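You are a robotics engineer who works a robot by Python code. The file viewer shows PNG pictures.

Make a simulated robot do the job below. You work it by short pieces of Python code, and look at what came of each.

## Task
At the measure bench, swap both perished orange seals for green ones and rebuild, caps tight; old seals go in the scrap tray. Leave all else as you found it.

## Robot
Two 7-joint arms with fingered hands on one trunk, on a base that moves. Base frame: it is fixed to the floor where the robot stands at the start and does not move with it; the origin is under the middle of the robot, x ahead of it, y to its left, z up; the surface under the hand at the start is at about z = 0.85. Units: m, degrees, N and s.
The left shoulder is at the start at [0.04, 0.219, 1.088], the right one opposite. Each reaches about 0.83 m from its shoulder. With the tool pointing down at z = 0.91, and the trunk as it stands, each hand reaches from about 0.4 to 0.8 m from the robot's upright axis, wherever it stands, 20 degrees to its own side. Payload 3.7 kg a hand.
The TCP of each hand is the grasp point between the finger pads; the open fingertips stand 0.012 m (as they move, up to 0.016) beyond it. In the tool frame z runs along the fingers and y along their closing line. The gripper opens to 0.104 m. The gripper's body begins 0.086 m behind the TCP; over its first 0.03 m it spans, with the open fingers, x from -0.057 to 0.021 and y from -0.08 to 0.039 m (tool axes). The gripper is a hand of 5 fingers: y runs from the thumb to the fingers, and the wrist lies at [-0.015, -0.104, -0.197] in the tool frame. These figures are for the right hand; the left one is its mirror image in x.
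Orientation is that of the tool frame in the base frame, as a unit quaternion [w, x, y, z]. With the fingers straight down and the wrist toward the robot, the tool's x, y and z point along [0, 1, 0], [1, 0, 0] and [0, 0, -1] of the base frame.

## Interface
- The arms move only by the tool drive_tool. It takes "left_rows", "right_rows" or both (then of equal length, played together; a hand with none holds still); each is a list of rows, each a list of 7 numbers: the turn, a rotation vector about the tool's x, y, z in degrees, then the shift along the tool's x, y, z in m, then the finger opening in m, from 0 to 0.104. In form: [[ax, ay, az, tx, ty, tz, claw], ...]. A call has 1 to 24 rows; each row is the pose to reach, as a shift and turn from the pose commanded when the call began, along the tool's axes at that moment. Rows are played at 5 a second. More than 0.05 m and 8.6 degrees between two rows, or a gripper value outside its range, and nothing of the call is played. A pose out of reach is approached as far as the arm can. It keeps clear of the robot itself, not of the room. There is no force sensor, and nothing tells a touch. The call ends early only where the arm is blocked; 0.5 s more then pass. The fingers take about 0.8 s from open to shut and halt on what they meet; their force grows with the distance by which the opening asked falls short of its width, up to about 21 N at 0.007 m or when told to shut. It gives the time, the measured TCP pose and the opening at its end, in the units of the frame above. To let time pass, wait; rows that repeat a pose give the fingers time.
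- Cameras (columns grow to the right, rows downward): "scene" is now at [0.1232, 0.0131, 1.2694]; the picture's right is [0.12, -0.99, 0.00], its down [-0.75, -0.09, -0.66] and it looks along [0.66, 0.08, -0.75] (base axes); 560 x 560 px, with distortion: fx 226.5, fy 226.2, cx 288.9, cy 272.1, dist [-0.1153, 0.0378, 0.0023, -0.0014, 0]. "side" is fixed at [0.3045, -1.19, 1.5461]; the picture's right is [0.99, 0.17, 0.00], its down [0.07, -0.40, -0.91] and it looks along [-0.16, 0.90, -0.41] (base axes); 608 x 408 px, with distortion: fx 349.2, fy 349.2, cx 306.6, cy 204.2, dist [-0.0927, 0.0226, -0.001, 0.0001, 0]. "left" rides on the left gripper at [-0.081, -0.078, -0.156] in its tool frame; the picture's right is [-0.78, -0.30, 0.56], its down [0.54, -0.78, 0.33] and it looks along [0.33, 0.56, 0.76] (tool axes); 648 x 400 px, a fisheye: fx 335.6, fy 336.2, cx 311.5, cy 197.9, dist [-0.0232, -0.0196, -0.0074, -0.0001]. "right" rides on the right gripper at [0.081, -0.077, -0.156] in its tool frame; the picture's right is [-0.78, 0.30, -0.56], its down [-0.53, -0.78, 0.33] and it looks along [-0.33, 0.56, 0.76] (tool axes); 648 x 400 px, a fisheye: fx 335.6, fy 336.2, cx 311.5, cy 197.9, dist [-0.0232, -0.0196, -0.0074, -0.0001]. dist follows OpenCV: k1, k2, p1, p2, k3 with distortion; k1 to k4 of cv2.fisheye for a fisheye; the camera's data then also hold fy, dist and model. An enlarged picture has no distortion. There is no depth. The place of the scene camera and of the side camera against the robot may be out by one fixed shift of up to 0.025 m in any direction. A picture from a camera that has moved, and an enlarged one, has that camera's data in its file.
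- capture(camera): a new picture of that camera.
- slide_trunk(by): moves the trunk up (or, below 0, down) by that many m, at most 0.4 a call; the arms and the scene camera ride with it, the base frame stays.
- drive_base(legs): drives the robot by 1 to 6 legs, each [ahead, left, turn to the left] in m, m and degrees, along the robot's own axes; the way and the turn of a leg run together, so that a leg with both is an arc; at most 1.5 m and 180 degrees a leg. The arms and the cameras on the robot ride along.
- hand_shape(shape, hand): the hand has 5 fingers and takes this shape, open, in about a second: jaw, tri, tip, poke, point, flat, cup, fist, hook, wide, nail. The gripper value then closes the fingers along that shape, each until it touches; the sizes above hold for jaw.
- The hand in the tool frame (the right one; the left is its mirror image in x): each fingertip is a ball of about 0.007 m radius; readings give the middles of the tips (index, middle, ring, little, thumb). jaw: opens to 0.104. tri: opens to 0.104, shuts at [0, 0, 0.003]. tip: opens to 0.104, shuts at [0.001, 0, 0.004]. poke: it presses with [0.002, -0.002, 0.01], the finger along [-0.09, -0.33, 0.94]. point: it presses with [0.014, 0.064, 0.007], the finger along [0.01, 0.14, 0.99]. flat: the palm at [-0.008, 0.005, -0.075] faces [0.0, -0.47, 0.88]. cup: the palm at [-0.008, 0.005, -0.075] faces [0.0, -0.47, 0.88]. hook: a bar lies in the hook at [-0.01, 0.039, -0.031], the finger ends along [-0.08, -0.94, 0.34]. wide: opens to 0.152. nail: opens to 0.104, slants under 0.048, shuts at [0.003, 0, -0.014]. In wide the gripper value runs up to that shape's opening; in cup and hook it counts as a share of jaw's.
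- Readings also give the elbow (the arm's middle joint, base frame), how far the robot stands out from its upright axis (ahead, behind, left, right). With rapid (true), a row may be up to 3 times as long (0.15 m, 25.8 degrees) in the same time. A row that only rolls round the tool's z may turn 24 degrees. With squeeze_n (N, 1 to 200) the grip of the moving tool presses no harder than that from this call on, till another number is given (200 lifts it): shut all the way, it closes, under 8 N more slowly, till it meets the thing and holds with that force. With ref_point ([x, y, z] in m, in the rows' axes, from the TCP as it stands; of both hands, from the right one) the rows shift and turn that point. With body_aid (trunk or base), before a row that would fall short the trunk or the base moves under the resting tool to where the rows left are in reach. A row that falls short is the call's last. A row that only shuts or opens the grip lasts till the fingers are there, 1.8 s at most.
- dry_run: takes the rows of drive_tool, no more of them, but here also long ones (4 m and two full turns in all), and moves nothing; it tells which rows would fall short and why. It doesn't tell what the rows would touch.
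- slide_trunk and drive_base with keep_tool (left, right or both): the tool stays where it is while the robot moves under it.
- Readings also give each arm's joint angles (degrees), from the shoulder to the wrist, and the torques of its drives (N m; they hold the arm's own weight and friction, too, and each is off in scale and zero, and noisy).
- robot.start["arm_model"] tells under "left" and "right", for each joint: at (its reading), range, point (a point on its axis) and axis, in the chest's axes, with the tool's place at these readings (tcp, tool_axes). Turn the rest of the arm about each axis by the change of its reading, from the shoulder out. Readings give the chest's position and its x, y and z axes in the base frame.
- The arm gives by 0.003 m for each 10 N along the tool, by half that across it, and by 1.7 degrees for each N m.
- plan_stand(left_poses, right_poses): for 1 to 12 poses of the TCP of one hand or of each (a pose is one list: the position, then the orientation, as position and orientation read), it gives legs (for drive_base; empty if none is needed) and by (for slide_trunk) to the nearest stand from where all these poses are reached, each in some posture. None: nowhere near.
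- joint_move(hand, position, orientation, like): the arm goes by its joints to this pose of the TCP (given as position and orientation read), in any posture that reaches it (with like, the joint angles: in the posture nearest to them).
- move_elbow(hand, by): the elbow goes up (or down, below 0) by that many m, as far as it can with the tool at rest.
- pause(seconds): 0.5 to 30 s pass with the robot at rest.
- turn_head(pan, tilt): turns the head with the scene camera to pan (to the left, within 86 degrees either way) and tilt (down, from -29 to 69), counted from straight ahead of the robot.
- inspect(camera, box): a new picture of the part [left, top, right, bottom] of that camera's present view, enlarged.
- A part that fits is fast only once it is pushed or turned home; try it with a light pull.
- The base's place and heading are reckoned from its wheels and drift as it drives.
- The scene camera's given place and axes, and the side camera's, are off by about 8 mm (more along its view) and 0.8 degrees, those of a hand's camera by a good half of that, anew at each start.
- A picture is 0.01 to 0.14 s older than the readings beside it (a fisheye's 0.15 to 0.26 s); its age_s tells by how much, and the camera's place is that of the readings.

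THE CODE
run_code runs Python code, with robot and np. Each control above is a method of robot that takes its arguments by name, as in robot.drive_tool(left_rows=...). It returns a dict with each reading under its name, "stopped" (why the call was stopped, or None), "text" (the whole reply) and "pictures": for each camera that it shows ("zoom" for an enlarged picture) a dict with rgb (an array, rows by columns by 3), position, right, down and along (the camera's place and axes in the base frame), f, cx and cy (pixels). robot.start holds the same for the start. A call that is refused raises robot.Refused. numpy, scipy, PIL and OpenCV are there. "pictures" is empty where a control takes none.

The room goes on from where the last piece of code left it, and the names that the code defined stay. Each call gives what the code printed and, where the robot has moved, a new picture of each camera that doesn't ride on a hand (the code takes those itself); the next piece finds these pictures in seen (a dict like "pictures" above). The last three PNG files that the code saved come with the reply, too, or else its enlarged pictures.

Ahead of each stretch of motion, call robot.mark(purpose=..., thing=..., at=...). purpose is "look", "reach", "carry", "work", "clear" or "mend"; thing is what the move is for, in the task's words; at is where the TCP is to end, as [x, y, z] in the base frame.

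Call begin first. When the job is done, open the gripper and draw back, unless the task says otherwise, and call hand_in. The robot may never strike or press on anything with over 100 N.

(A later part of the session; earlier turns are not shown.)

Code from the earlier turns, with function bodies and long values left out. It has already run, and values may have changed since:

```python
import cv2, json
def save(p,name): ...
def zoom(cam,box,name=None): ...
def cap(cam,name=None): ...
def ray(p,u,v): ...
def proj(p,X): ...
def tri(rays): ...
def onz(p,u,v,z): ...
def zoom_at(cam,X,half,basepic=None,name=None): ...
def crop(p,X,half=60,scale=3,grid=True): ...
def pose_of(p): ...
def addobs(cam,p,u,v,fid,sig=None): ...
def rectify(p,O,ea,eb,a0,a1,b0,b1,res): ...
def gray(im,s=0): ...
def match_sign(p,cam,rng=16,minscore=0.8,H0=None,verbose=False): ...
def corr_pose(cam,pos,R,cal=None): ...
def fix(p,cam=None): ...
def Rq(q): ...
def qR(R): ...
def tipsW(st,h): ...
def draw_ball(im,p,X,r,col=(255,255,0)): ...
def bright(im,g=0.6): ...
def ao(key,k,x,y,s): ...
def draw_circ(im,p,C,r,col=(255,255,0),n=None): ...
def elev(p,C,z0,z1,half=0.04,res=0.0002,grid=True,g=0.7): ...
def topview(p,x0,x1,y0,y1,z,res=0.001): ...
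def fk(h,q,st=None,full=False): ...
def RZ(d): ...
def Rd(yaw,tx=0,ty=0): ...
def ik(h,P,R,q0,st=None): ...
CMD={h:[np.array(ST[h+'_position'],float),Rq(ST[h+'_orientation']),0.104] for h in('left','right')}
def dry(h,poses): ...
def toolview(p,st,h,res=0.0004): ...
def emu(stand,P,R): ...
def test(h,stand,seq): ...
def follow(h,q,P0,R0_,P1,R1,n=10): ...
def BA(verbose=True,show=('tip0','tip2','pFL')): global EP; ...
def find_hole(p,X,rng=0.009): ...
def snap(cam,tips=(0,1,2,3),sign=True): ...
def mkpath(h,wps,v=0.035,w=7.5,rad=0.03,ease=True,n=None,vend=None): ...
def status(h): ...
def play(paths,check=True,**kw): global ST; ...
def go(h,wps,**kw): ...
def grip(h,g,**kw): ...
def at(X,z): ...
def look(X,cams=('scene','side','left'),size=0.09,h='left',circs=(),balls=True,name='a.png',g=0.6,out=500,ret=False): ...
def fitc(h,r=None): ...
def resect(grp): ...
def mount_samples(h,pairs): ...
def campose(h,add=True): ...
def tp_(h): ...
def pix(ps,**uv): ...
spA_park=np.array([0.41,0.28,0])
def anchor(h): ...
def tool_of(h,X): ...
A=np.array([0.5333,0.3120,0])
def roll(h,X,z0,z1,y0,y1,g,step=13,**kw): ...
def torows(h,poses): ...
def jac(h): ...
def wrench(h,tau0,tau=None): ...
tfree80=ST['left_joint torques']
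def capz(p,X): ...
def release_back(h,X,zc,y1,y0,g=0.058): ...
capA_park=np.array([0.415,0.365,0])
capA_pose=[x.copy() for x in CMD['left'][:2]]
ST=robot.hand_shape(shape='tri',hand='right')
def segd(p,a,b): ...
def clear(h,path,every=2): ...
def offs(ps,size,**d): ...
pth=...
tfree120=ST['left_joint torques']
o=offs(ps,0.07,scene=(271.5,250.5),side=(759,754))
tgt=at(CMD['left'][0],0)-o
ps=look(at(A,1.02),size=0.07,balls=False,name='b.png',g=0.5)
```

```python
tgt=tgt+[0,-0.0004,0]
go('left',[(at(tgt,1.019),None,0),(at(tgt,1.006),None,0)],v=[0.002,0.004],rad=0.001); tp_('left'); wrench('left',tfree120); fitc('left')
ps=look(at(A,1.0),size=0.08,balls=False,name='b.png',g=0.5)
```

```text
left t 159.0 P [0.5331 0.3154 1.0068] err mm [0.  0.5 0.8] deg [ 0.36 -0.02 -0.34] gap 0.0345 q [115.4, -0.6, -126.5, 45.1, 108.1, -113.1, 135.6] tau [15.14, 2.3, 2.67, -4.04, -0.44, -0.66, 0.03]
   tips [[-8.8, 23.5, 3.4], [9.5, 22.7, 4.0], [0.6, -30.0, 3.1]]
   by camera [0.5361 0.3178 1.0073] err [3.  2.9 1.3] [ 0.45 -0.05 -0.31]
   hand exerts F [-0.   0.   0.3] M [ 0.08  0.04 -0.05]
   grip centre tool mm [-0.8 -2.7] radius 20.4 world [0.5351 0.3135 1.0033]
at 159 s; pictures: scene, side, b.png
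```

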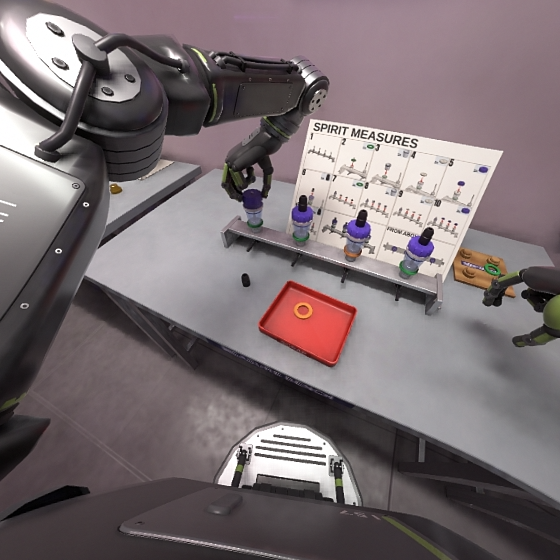

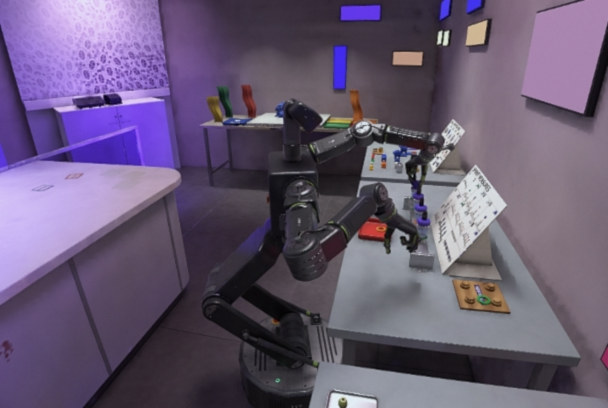

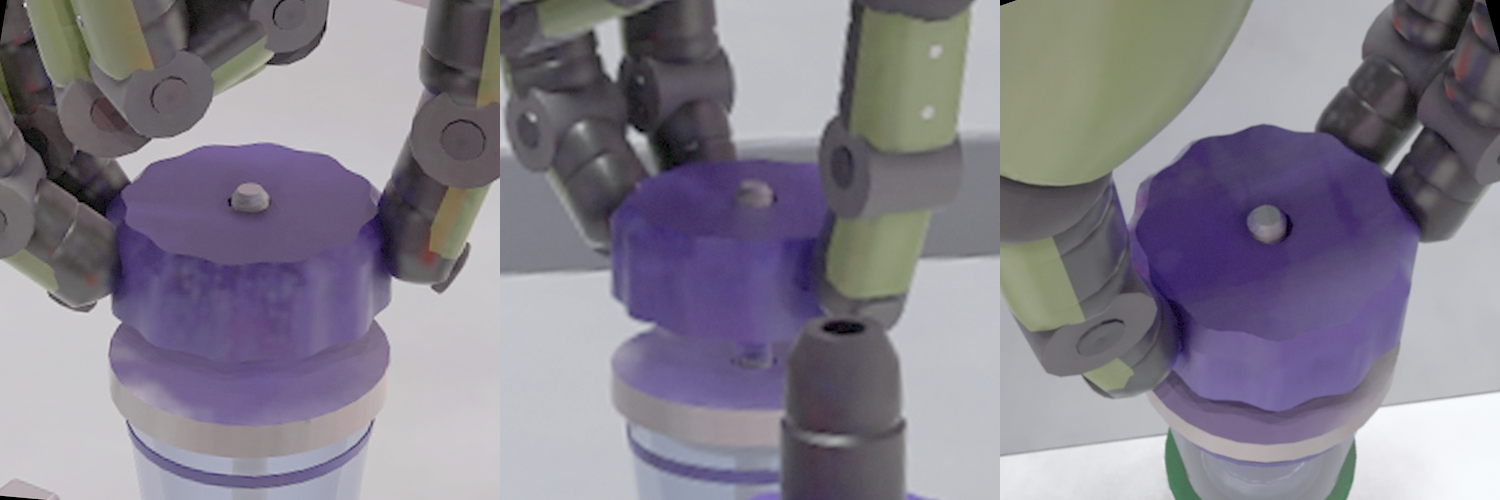

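```python
go('left',[(at(tgt,0.9962),None,0)],v=0.003); wrench('left',tfree120)
gA=look(at(A,0.995),size=0.08,balls=False,name='a.png'); print(capz(gA['scene'],A),'tight was 1.0066')
def roll_about(h,X,dz,dyaw,g,step=8.0,**kw):
    n=int(np.ceil(abs(dyaw)/step))+1; wt=np.ones(n); wt[0]=0.45; wt[-1]=0.55; s=np.cumsum(wt)/wt.sum()
    X0=CMD[h][0].copy(); R0_=CMD[h][1].copy(); c=at(X,X0[2])
    return play({h:[(c+RZ(dyaw*k)@(X0-c)+[0,0,dz*k],RZ(dyaw*k)@R0_,g) for k in s]},**kw)
robot.mark(purpose='work',thing='purple cap of the left measure',at=at(A,0.995).tolist())
try: roll_about('left',A,-0.0006,-200,0.0,step=13)
except robot.Refused as e:
    print('REFUSED',e); roll_about('left',A,-0.0006,-200,0.0,step=8.4)
wrench('left',tfree80); fitc('left')
gB=look(at(A,0.995),size=0.08,balls=False,name='b.png'); print(capz(gB['scene'],A))
```

```text
left t 160.2 P [0.5317 0.3142 0.9986] err mm [-1.4 -0.7  2.4] deg [ 0.36 -0.02 -0.34] gap 0.0345 q [114.8, -0.2, -126.3, 46.4, 108.0, -112.4, 136.8] tau [13.58, 1.98, 3.08, -3.66, -0.3, -0.41, 0.14]
   tips [[-8.8, 23.5, 3.4], [7.9, 23.2, 5.7], [-0.6, -29.9, 2.8]]
   hand exerts F [ 0.5 -0.6 -2.3] M [ 0.22 -0.01  0.04]
1.0098 tight was 1.0066
left t 164.0 P [0.5335 0.3092 0.9976] err mm [1. 0. 2.] deg [ 0.15 -0.45 -0.13] gap 0.0356 q [100.7, 28.8, -89.0, 54.8, 128.2, -85.7, -67.3] tau [14.03, -1.63, 5.88, 1.15, 0.84, -0.91, 0.12]
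   tips [[-8.1, 23.1, 4.1], [8.5, 22.9, 3.8], [0.6, -29.4, 3.2]]
   hand exerts F [-5.6  0.  -2.1] M [-0.08  0.07 -0.18]
   grip centre tool mm [-0.1 -2.5] radius 19.9 world [0.533  0.3117 0.9939]
1.0090000000000001
at 164 s; pictures: scene, side, a.png, b.png
```

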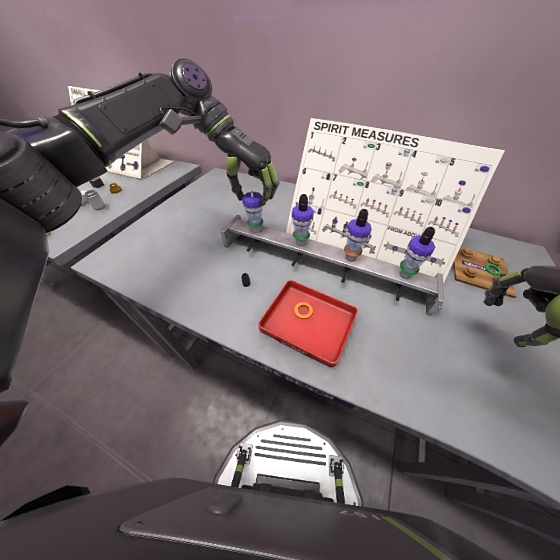

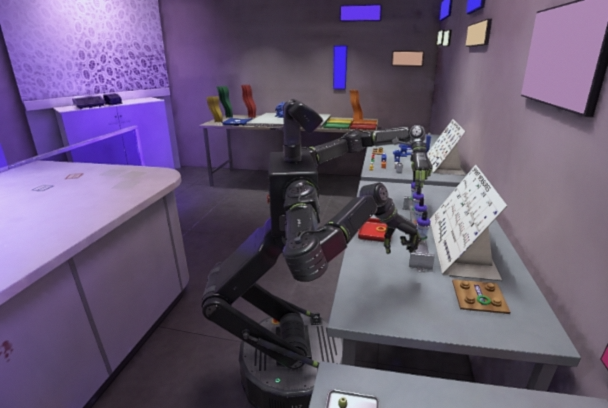

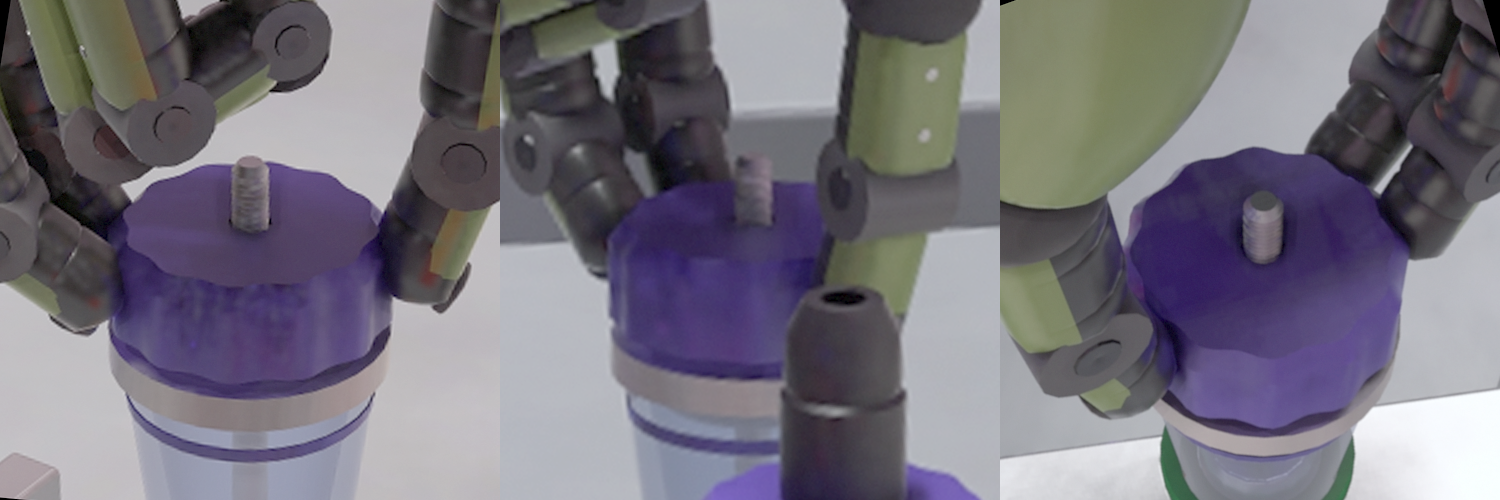

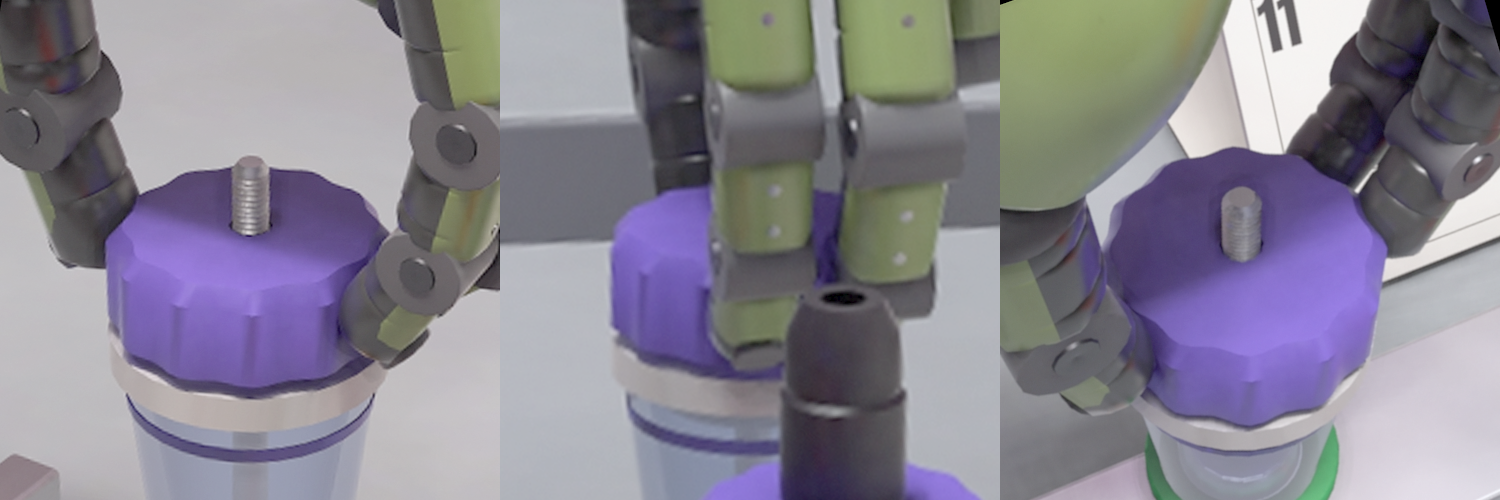

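```python
import io,contextlib
def quiet(f,*a,**k):
    b=io.StringIO()
    with contextlib.redirect_stdout(b): r=f(*a,**k)
    t=b.getvalue()
    if any(w in t for w in('STOPPED','DRY','NOTE')): print(t); raise RuntimeError('move did not complete')
    return r
def release_back(h,X,zc,y1,y0,g=0.058):
    P,R,_=CMD[h]; Pn=at(X,zc)
    play({h:[(P,R,g),((P+Pn)/2,R,g),(Pn,R,g)]})
    roll(h,X,zc,zc,y1,y0,g,step=18)
zc=0.9955
for k in range(4):
    quiet(release_back,'left',A,zc,-80,120); quiet(grip,'left',0.0,squeeze_n=14 if k<3 else 200)
    quiet(roll,'left',A,zc,zc-0.0007,120,-80,0.0,step=16); status('left'); wrench('left',tfree80); zc-=0.00055
    gB=look(at(A,0.995),size=0.08,balls=False,name='b.png'); z=capz(gB['scene'],A); print('stroke',k+2,'cap',z)
    if z<1.0070: break
```

```text
left t 173.8 P [0.5322 0.3122 0.9946] err mm [-1.1  0.2 -0.2] deg [-0.44 -0.27 -0.36] gap 0.0355 q [101.0, 28.8, -90.3, 54.0, 129.8, -85.7, -68.5] tau [13.65, -0.12, 6.39, -0.07, 0.55, -1.04, 0.05]
   tips [[-8.6, 25.3, 3.4], [8.2, 25.6, 2.9], [0.3, -26.7, 3.2]]
   hand exerts F [-5.5  3.3 -1.6] M [-0.38  0.1  -0.26]
stroke 2 cap 1.0090000000000001
left t 183.3 P [0.5331 0.3098 0.9939] err mm [-0.2 -2.2 -0.3] deg [-0.33 -0.14 -0.24] gap 0.0365 q [100.5, 28.5, -89.5, 53.6, 129.1, -86.1, -68.3] tau [15.01, -2.08, 7.31, 1.23, 1.15, -1.01, 0.2]
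   tips [[-9.1, 24.7, 3.5], [8.9, 24.3, 3.1], [1.0, -27.5, 2.7]]
   hand exerts F [-6.3 -0.5  0.6] M [-0.02  0.1  -0.18]
stroke 3 cap 1.0081
left t 192.8 P [0.5341 0.3115 0.9942] err mm [ 0.8 -0.5  0.5] deg [ 0.03 -0.34 -0.36] gap 0.0358 q [100.7, 28.7, -89.9, 54.2, 129.0, -85.6, -68.3] tau [14.1, -0.85, 6.65, 0.18, 0.82, -0.73, 0.1]
   tips [[-9.0, 26.0, 4.0], [9.1, 24.8, 4.1], [-0.2, -28.0, 3.3]]
   hand exerts F [-4.5  1.7 -1.1] M [-0.35  0.12 -0.21]
stroke 4 cap 1.0074
left t 202.5 P [0.5346 0.3112 0.9929] err mm [ 1.3 -0.8 -0.2] deg [-0.2  -0.36 -0.02] gap 0.0333 q [100.3, 29.1, -89.1, 54.4, 128.5, -85.5, -68.0] tau [16.0, 0.64, 8.28, 0.0, 0.98, -1.09, 0.12]
   tips [[-8.3, 25.3, 3.7], [10.2, 24.1, 4.8], [0.4, -26.9, 2.7]]
   hand exerts F [-6.7  3.6  3.3] M [-0.34  0.04 -0.22]
stroke 5 cap 1.0074
at 202 s; pictures: scene, side, b.png
```

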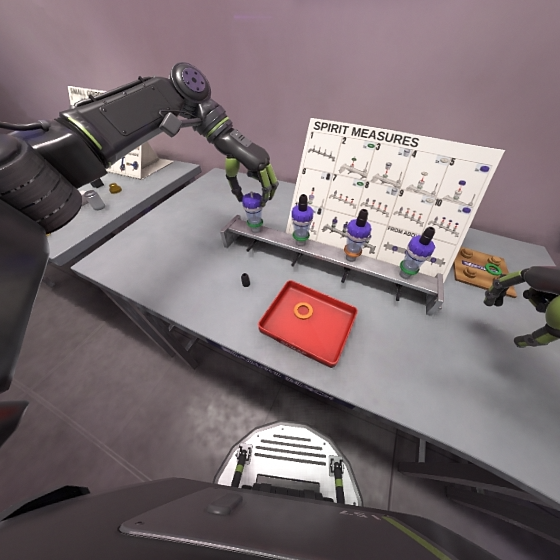

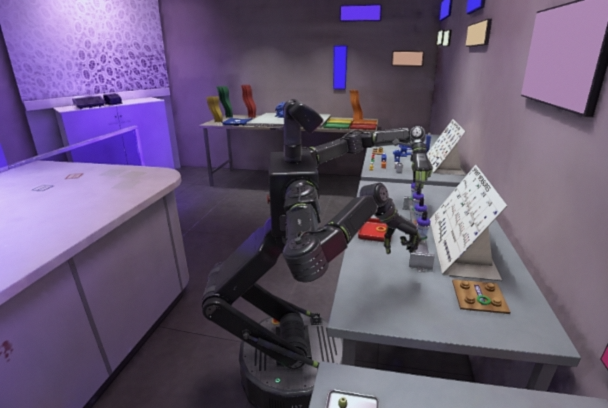

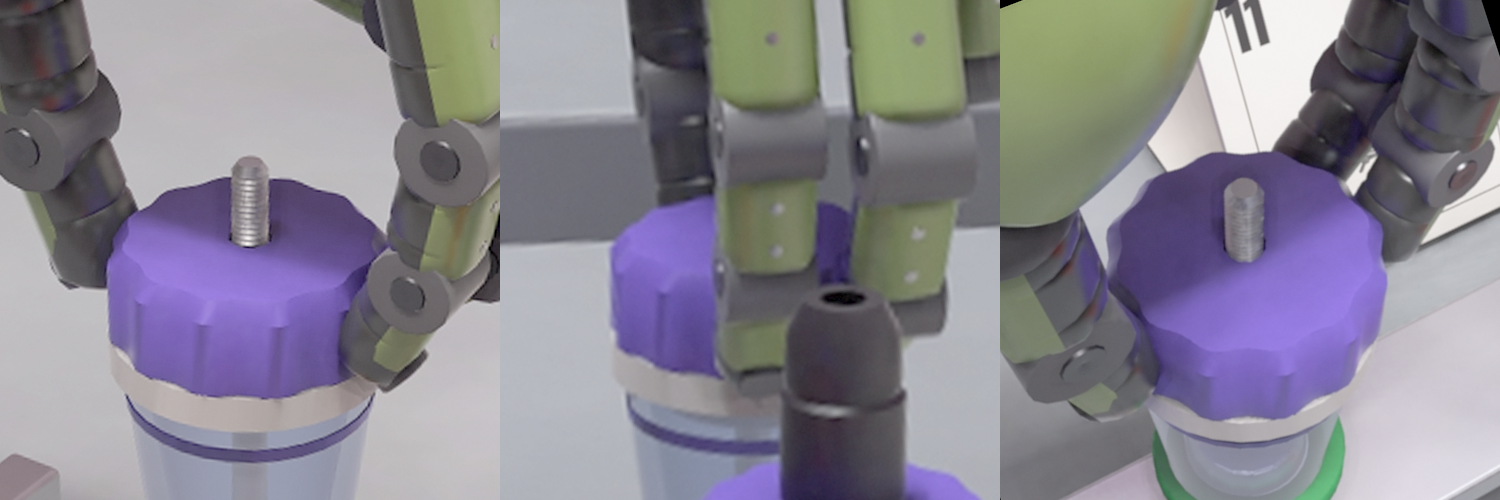

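```python
def ribphase(p,X,ztop):
    # radius of the purple outline of the top face's far half and the side's shading, as a 12-fold phase
    d=np.array(X)-p['position']; a0=np.arctan2(-d[1],-d[0]); t=a0+np.radians(np.arange(-45,45,0.25))
    prof=np.zeros(len(t))
    for z in ztop-np.linspace(0.004,0.012,9):
        uv=proj(p,np.stack([X[0]+0.0222*np.cos(t),X[1]+0.0222*np.sin(t),np.full(len(t),z)],1)).astype(np.float32)
        prof+=cv2.remap(gray(p['rgb']),uv[None,:,0],uv[None,:,1],cv2.INTER_LINEAR)[0]
    return np.degrees(t),prof/9
def unwrap_cap(p,X,ztop,span=75):
    d=np.array(X)-p['position']; a0=np.arctan2(-d[1],-d[0]); T,Zz=np.meshgrid(a0+np.radians(np.arange(-span,span,0.125)),ztop-np.arange(-0.001,0.019,0.00015))
    uv=proj(p,np.stack([X[0]+0.0222*np.cos(T),X[1]+0.0222*np.sin(T),Zz],-1).reshape(-1,3)).reshape(T.shape+(2,)).astype(np.float32)
    im=bright(cv2.remap(p['rgb'],uv[...,0],uv[...,1],cv2.INTER_LINEAR),0.5)
    for a in range(-span,span,15): cv2.line(im,((a+span)*8,0),((a+span)*8,12),(255,255,0),1)
    return im
quiet(release_back,'left',A,0.9933,-80,70); tfree70=ST['left_joint torques']; quiet(grip,'left',0.0,squeeze_n=200)
seq=[look(at(A,0.995),size=0.08,balls=False,name=None)]
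y=70
for yn in (0,-20):
    quiet(roll,'left',A,0,0,y,yn,0.0,step=10); y=yn; status('left')
    seq.append(look(at(A,0.995),size=0.08,balls=False,name='b.png')); print(capz(seq[-1]['scene'],A))
save(np.vstack([np.hstack([bright(s['left']['rgb'],0.5) for s in seq]),np.hstack([bright(s['scene']['rgb'],0.5) for s in seq])]),'b.png')
```

```text
left t 210.4 P [0.5326 0.312  0.9939] err mm [-0.7  0.   0.6] deg [ 0.24  0.08 -0.16] gap 0.036 q [121.3, 37.4, -115.7, 94.3, 89.2, -54.3, 43.7] tau [12.26, -2.43, 9.42, -2.5, -0.14, 0.92, -0.04]
   tips [[-8.9, 26.5, 3.6], [8.9, 25.1, 2.9], [-1.5, -27.1, 2.9]]
1.0070000000000001
left t 211.5 P [0.5327 0.3121 0.9939] err mm [-0.6  0.1  0.6] deg [ 0.03  0.16 -0.2 ] gap 0.0359 q [116.2, 40.5, -109.8, 89.1, 102.5, -51.9, 11.9] tau [12.5, -2.29, 9.94, -2.32, 0.09, 0.89, -0.07]
   tips [[-8.9, 26.5, 3.6], [8.9, 25.1, 2.9], [-0.6, -26.7, 3.5]]
1.0069000000000001
at 211 s; pictures: scene, side, b.png
```

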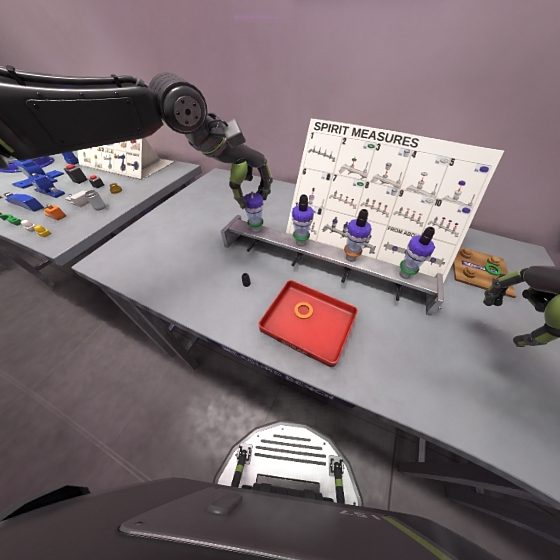

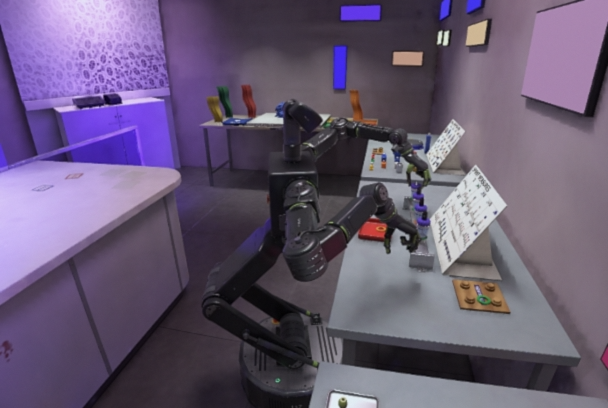

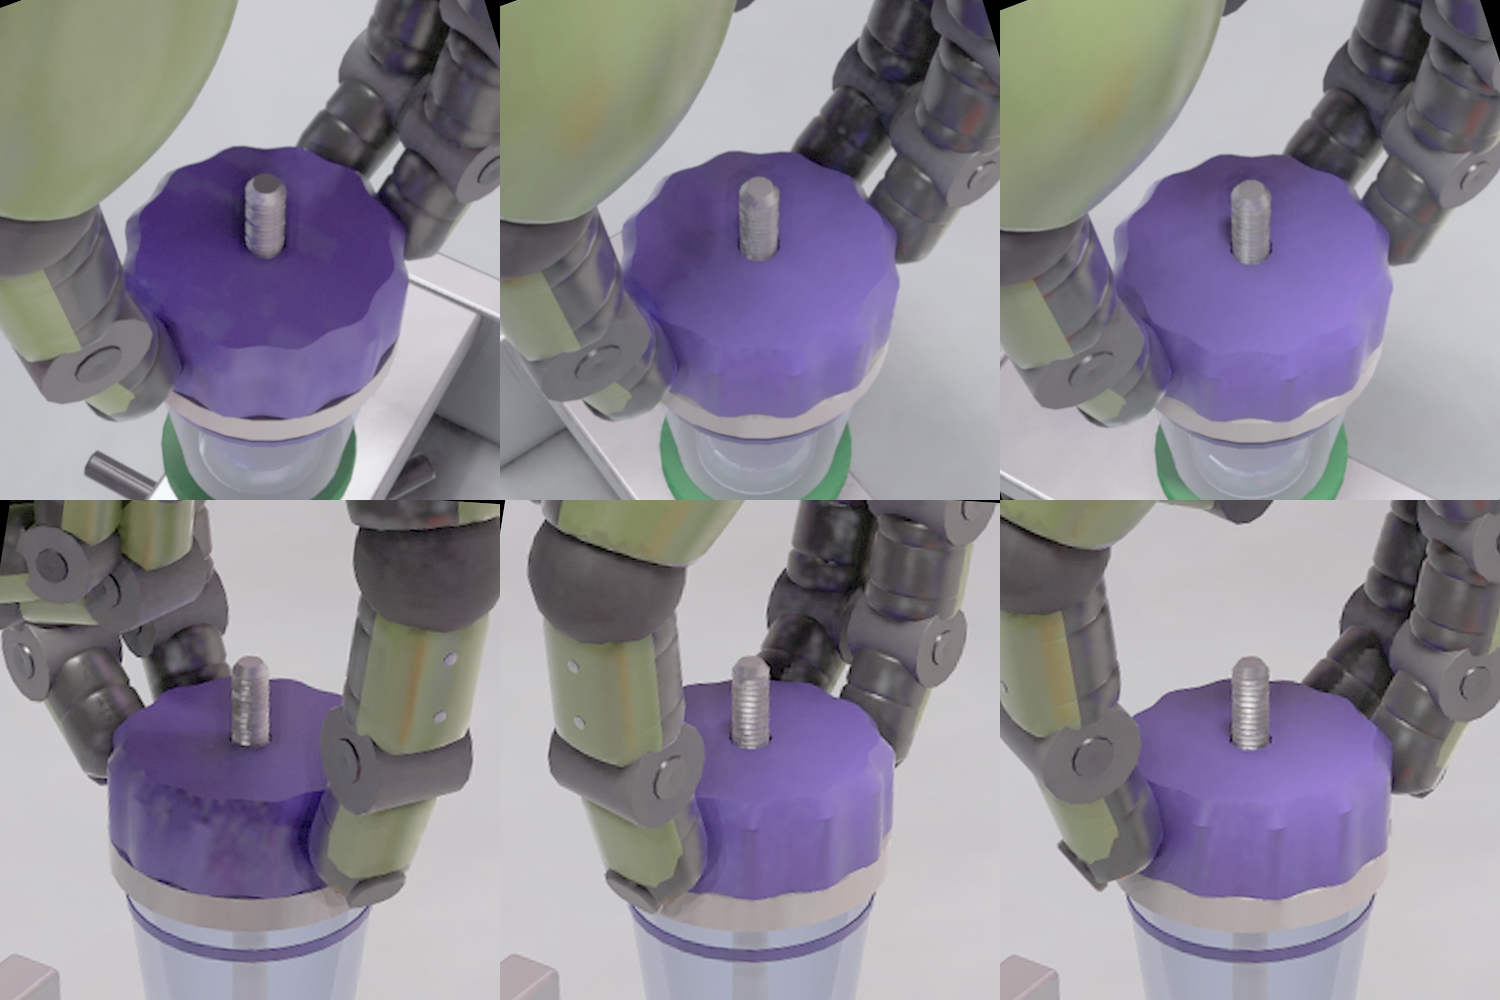

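```python
seq=seq[-1:]
for yn in (-42,-64):
    quiet(roll,'left',A,0,0,y,yn,0.0,step=11); y=yn; status('left')
    seq.append(look(at(A,0.995),size=0.08,balls=False,name=None)); print(capz(seq[-1]['scene'],A))
save(np.vstack([np.hstack([bright(s['left']['rgb'],0.5) for s in seq]),np.hstack([bright(s['scene']['rgb'],0.5) for s in seq])]),'b.png')
```

```text
left t 212.4 P [0.533  0.3124 0.9938] err mm [-0.3  0.4  0.5] deg [ 0.15 -0.06  0.16] gap 0.036 q [108.2, 40.1, -99.9, 79.7, 115.9, -59.5, -21.5] tau [13.16, -3.11, 8.93, -0.52, 0.68, -0.06, -0.06]
   tips [[-8.9, 26.5, 3.6], [8.9, 25.1, 2.9], [-1.3, -26.6, 3.5]]
1.0066
left t 213.3 P [0.5333 0.3113 0.9925] err mm [ 0.  -0.7 -0.8] deg [-0.06 -0.25  0.02] gap 0.036 q [102.7, 35.1, -93.1, 66.4, 125.6, -72.9, -50.2] tau [13.66, -2.62, 8.64, 1.05, 1.05, -0.48, -0.09]
   tips [[-7.8, 25.8, 3.6], [8.9, 25.1, 2.9], [-2.8, -26.8, 2.7]]
1.0066
at 213 s; pictures: scene, side, b.png
```

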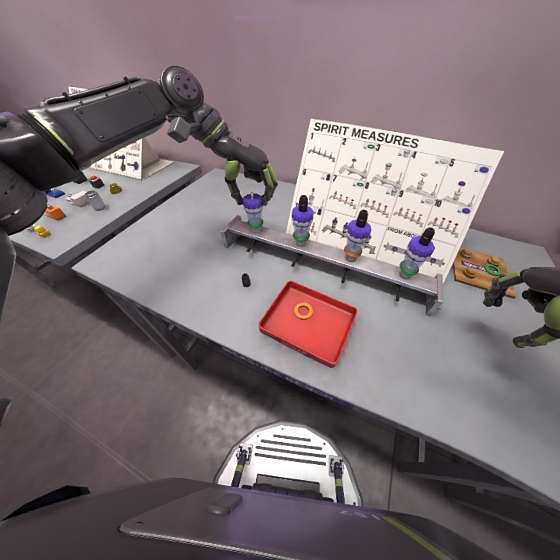

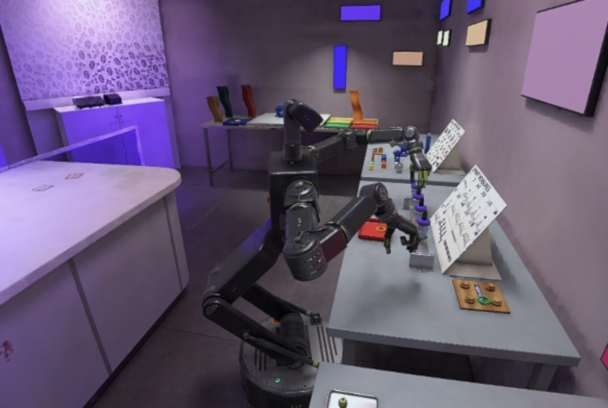

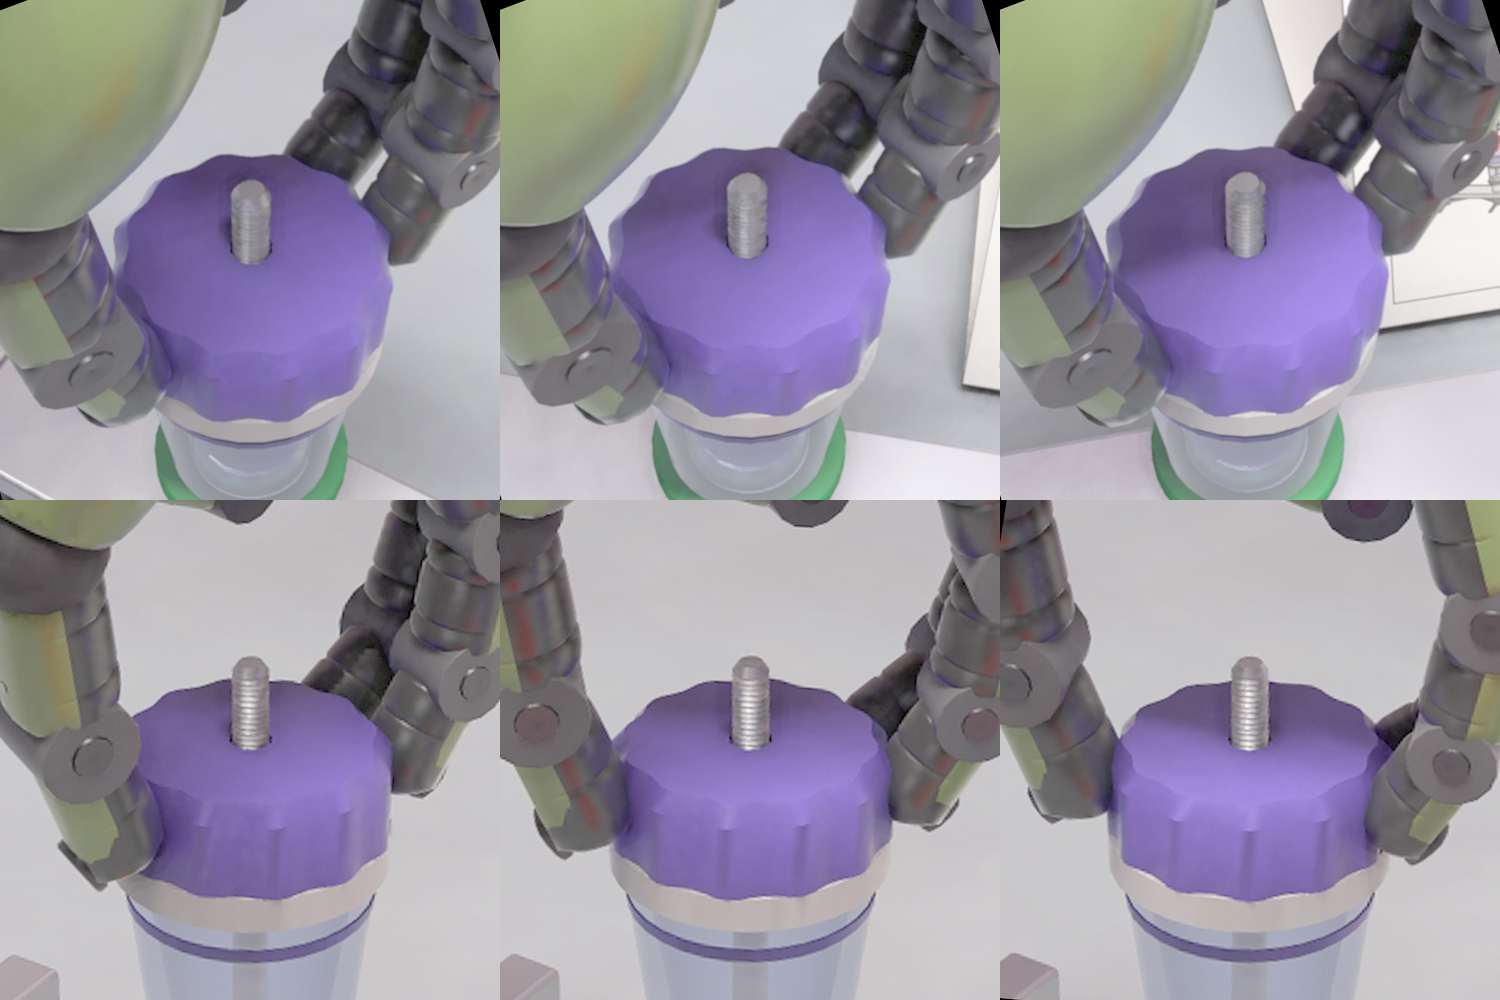

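```python
seq=seq[-1:]
for yn in (-86,):
    quiet(roll,'left',A,0,0,y,yn,0.0,step=8); y=yn; status('left')
    seq.append(look(at(A,0.995),size=0.08,balls=False,name=None)); print(capz(seq[-1]['scene'],A))
save(np.vstack([np.hstack([bright(s['left']['rgb'],0.5) for s in seq]),np.hstack([bright(s['scene']['rgb'],0.5) for s in seq])]),'b.png')
print([l for l in ST['text'].split('\n') if 'allow' in l])
```

```text
left t 214.4 P [0.5346 0.3124 0.9934] err mm [1.3 0.4 0.1] deg [ 0.12 -0.23  0.47] gap 0.0355 q [101.2, 26.2, -91.3, 49.3, 131.1, -89.7, -74.6] tau [14.69, -2.22, 6.92, 1.96, 1.26, -1.61, -0.08]
   tips [[-7.8, 25.8, 3.6], [9.8, 24.2, 3.9], [-3.1, -26.9, 2.9]]
1.0069000000000001
["left joints allow a turn about the tool's z of: [20.0, -220.0]"]
at 214 s; pictures: scene, side, b.png
```

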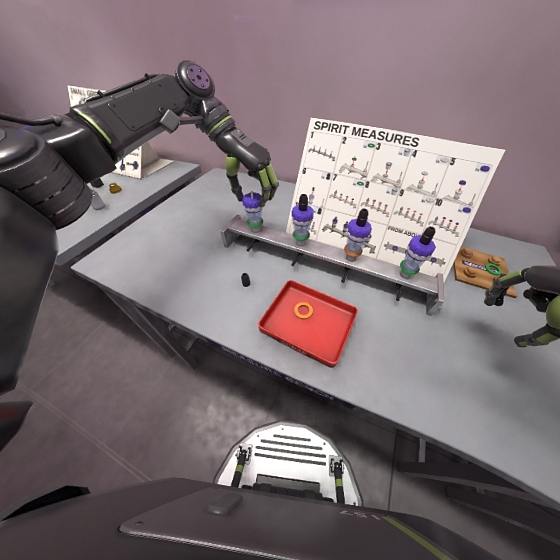

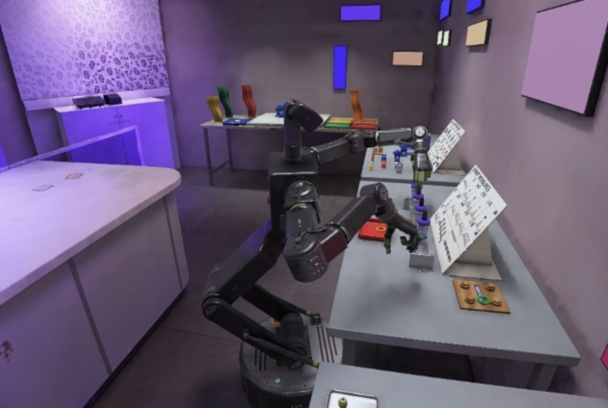

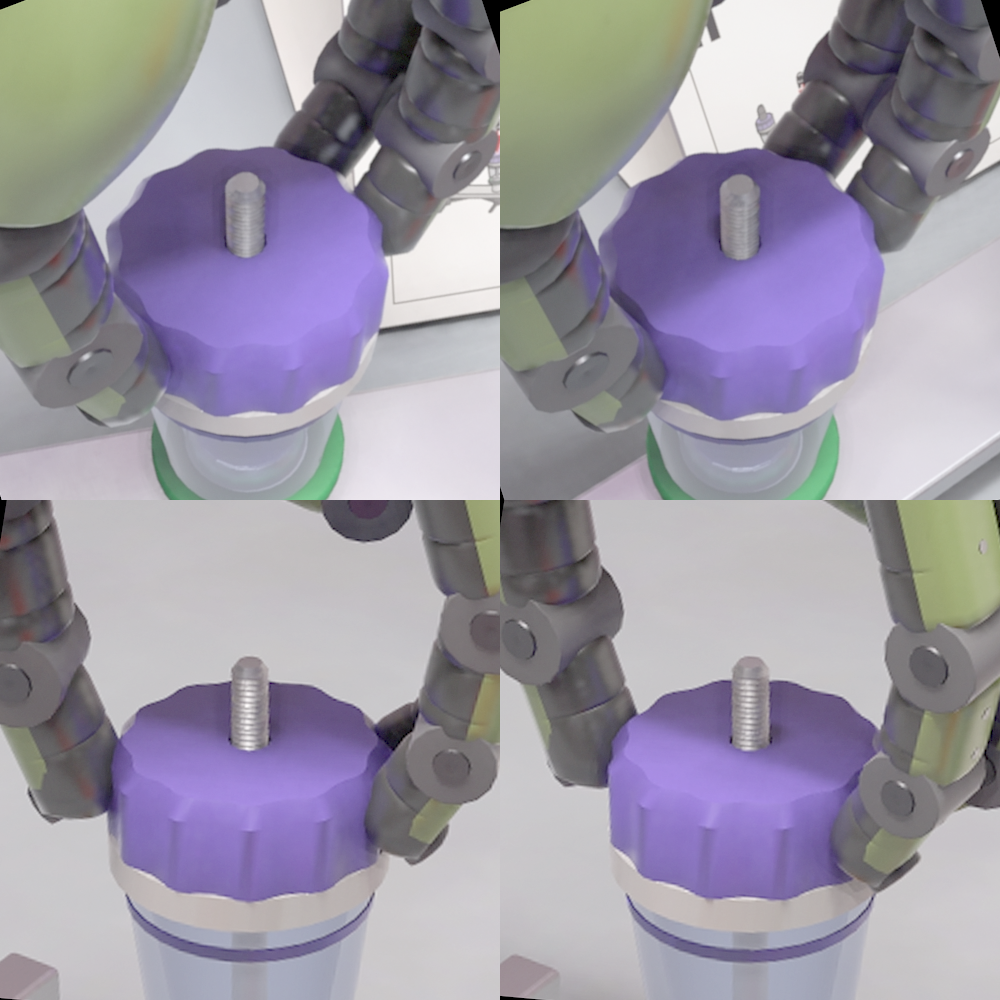

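```python
seq=seq[-1:]
for yn in (-99,):
    quiet(roll,'left',A,0,0,y,yn,0.0,step=6); y=yn; status('left')
    seq.append(look(at(A,0.995),size=0.08,balls=False,name=None)); print(capz(seq[-1]['scene'],A))
save(np.vstack([np.hstack([bright(s['left']['rgb'],0.5) for s in seq]),np.hstack([bright(s['scene']['rgb'],0.5) for s in seq])]),'b.png')
```

```text
left t 215.7 P [0.5346 0.3107 0.9929] err mm [ 1.3 -1.3 -0.4] deg [-0.39 -0.54  0.62] gap 0.0346 q [100.1, 19.5, -89.5, 37.2, 130.7, -100.6, -88.8] tau [14.82, -1.19, 5.12, 2.76, 1.09, -2.65, -0.03]
   tips [[-9.5, 24.8, 4.0], [10.3, 22.2, 2.6], [-1.2, -26.9, 3.6]]
1.0067
at 216 s; pictures: scene, side, b.png
```

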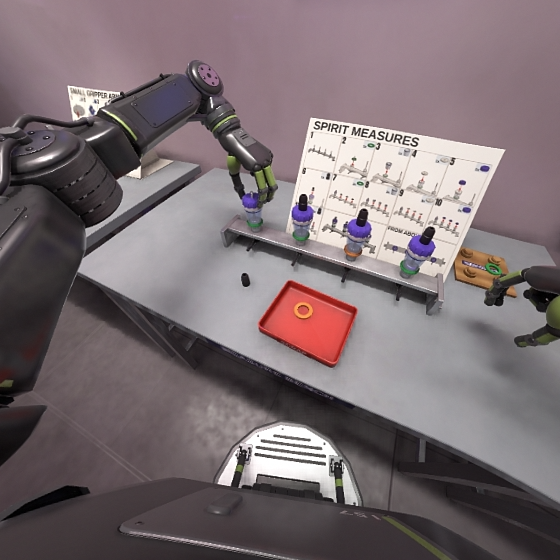

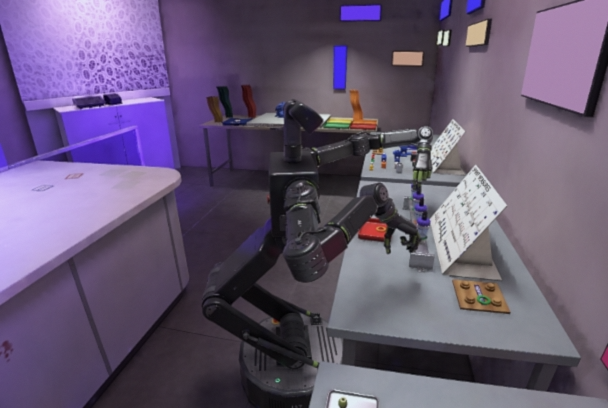

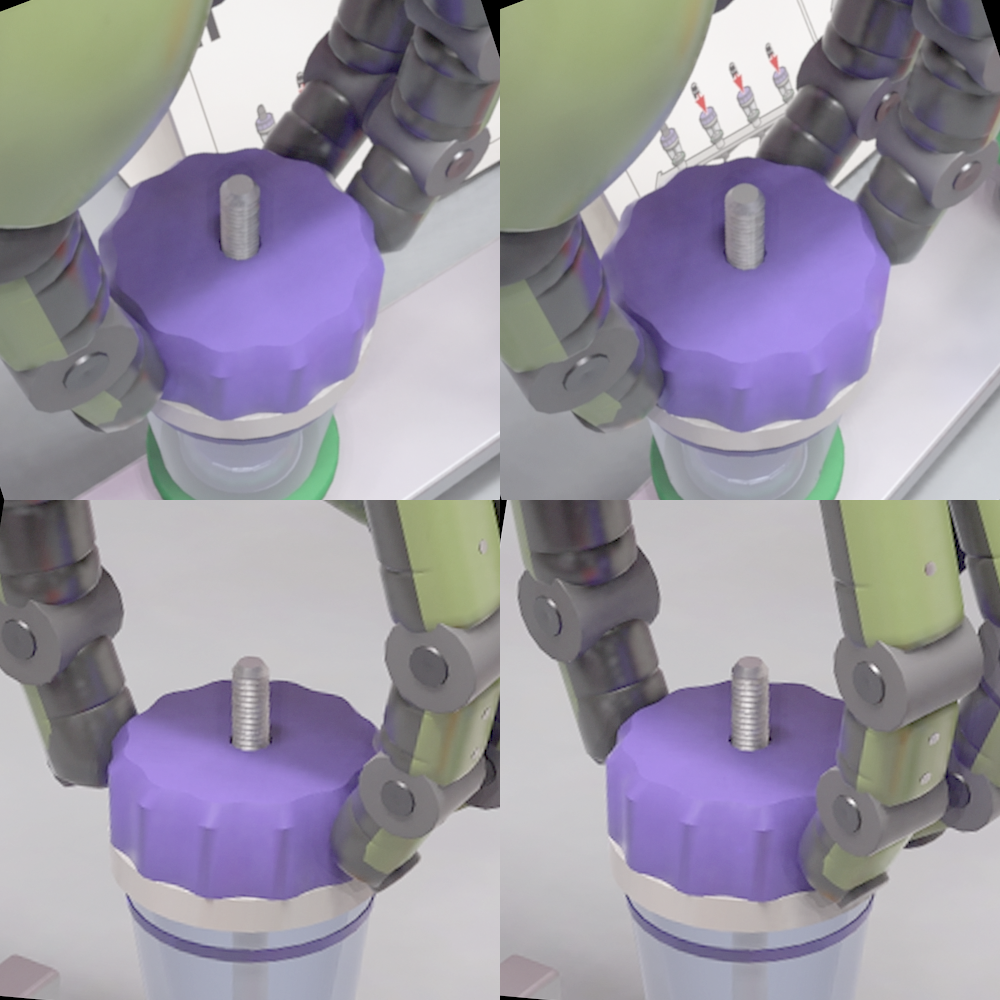

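```python
quiet(release_back,'left',A,0.9928,-99,-5); tf=ST['left_joint torques']; quiet(grip,'left',0.0,squeeze_n=200); fitc('left')
seq=[look(at(A,0.995),size=0.08,balls=False,name=None)]
quiet(roll,'left',A,0,0,-5,-27,0.0,step=6); y=-27; status('left')
seq.append(look(at(A,0.995),size=0.08,balls=False,name=None)); print(capz(seq[-1]['scene'],A))
save(np.vstack([np.hstack([bright(s['left']['rgb'],0.5) for s in seq]),np.hstack([bright(s['scene']['rgb'],0.5) for s in seq])]),'b.png')
```

```text
grip centre tool mm [-0.5  0.5] radius 20.6 world [0.5346 0.3106 0.9888]
left t 222.2 P [0.5335 0.3137 0.9925] err mm [ 0.2  1.7 -0.3] deg [ 0.16 -0.04  0.85] gap 0.0356 q [114.9, 40.7, -108.7, 86.8, 107.5, -52.2, 1.8] tau [12.26, -4.95, 9.54, -0.14, 0.67, 0.37, -0.31]
   tips [[-7.7, 25.6, 4.0], [9.6, 23.8, 3.7], [-7.9, -26.8, 3.5]]
1.0065
at 222 s; pictures: scene, side, b.png
```

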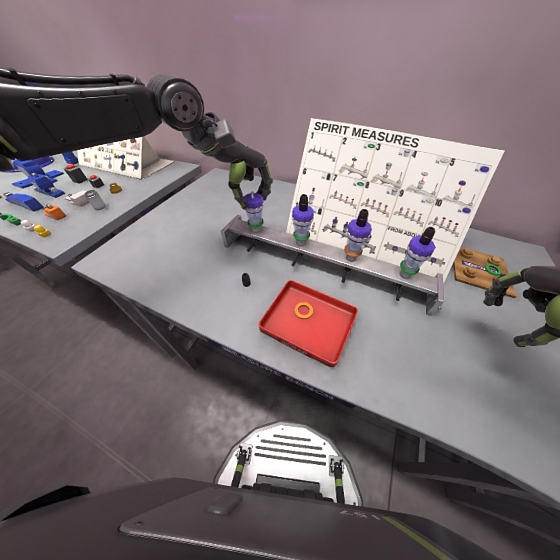

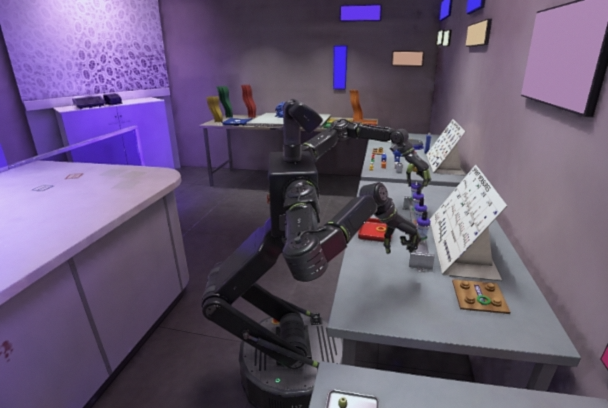

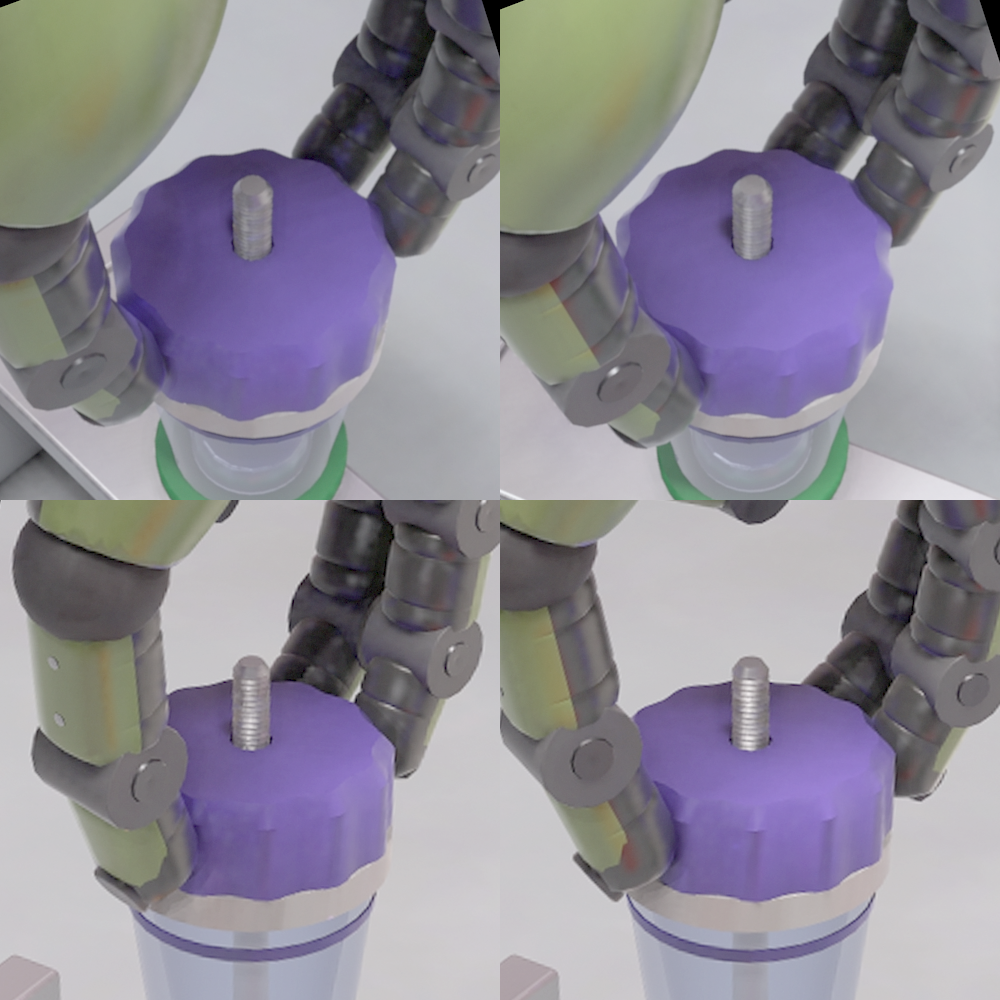

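```python
pp=look(at(spA_park,0.868),cams=('scene','side'),size=0.06,balls=False,name=None)
for c in pp.values(): c['cam']=None
def find_hole_v(p,X,rng=0.006,r0=32.5,r1=51):
    res=0.0001; h=rng+0.006
    im,uv=rectify(p,np.array(X),np.array([0,1.,0]),np.array([1.,0,0]),-h,h,-h,h,res)
    g=gray(bright(im,0.5),1.5); yy,xx=np.mgrid[-52:53,-52:53]; rr=np.hypot(xx,yy)
    T=cv2.GaussianBlur((rr>r0).astype(np.float32),(0,0),2); M=(rr<=r1).astype(np.float32)
    c=np.nan_to_num(cv2.matchTemplate(g,T,cv2.TM_CCOEFF_NORMED,mask=M),nan=0,posinf=0,neginf=0); j,i=np.unravel_index(c.argmax(),c.shape)
    return uv[j+52,i+52],c.max()
ws={c:find_hole_v(pp[c],at(spA_park,0.881)) for c in pp}; print(ws)
sp=pix(pp,**{c:w[0] for c,w in ws.items()}); print(onz(pp['scene'],*ws['scene'][0],0.881))
robot.mark(purpose='clear',thing='purple cap of the left measure',at=at(A,1.04).tolist())
grip('left',0.062)
sp=np.array([0.409,0.2795,0]) if np.linalg.norm(sp[:2]-[0.409,0.2795])>0.003 else at(sp,0)
robot.mark(purpose='reach',thing='black spout of the left measure',at=at(sp,0.865).tolist())
go('left',[(at(A,1.025),None,0.062),(at(A,1.05),None,0.062),(at(sp,1.03)+[0.02,0,0],Rd(-25),0.038),(at(sp,0.93),Rd(-25),0.038),(at(sp,0.895),Rd(-25),0.038)],v=[0.018,0.025,0.038,0.038,0.018],rad=0.02); tp_('left')
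ps=look(at(sp,0.878),size=0.09,circs=[(at(sp,0.881),0.006),(at(sp,0.849),0.0092)],name='b.png')
fin=look(at(A,0.975),cams=('scene','side'),size=0.1,balls=False,name='a.png')
```

```text
{'scene': (array([257.6564, 189.8947], dtype=float32), np.float32(0.93775946)), 'side': (array([308.419 , 162.1709], dtype=float32), np.float32(0.4790343))}
[0.4153 0.2821 0.8764] [2.62 2.62]
[0.409 0.278 0.881]
left t 223.7 P [0.5325 0.3116 0.9918] err mm [-0.8 -0.4 -1. ] deg [ 0.1   0.06 -0.23] gap 0.0628 q [114.5, 40.6, -108.3, 86.6, 108.1, -52.5, 0.4] tau [12.99, -2.85, 9.21, -2.0, 0.06, 1.04, 0.03]
   tips [[-8.6, 37.8, 3.5], [8.7, 38.9, 3.6], [-0.5, -39.2, 2.5]]
left t 227.2 P [0.408  0.2787 0.8943] err mm [-1.  -0.8 -0.7] deg [0.25 0.03 0.09] gap 0.038 q [114.1, 55.1, -118.2, 122.4, 77.1, -43.3, 33.5] tau [9.32, -3.58, 8.04, -1.29, -0.22, 0.94, 0.06]
   tips [[-7.7, 25.4, 4.8], [9.5, 25.4, 4.6], [0.8, -27.3, 2.9]]
   by camera [0.4076 0.2803 0.895 ] err [-1.4  0.8  0. ] [ 0.32 -0.02  0.12]
at 227 s; pictures: scene, side, b.png, a.png
```

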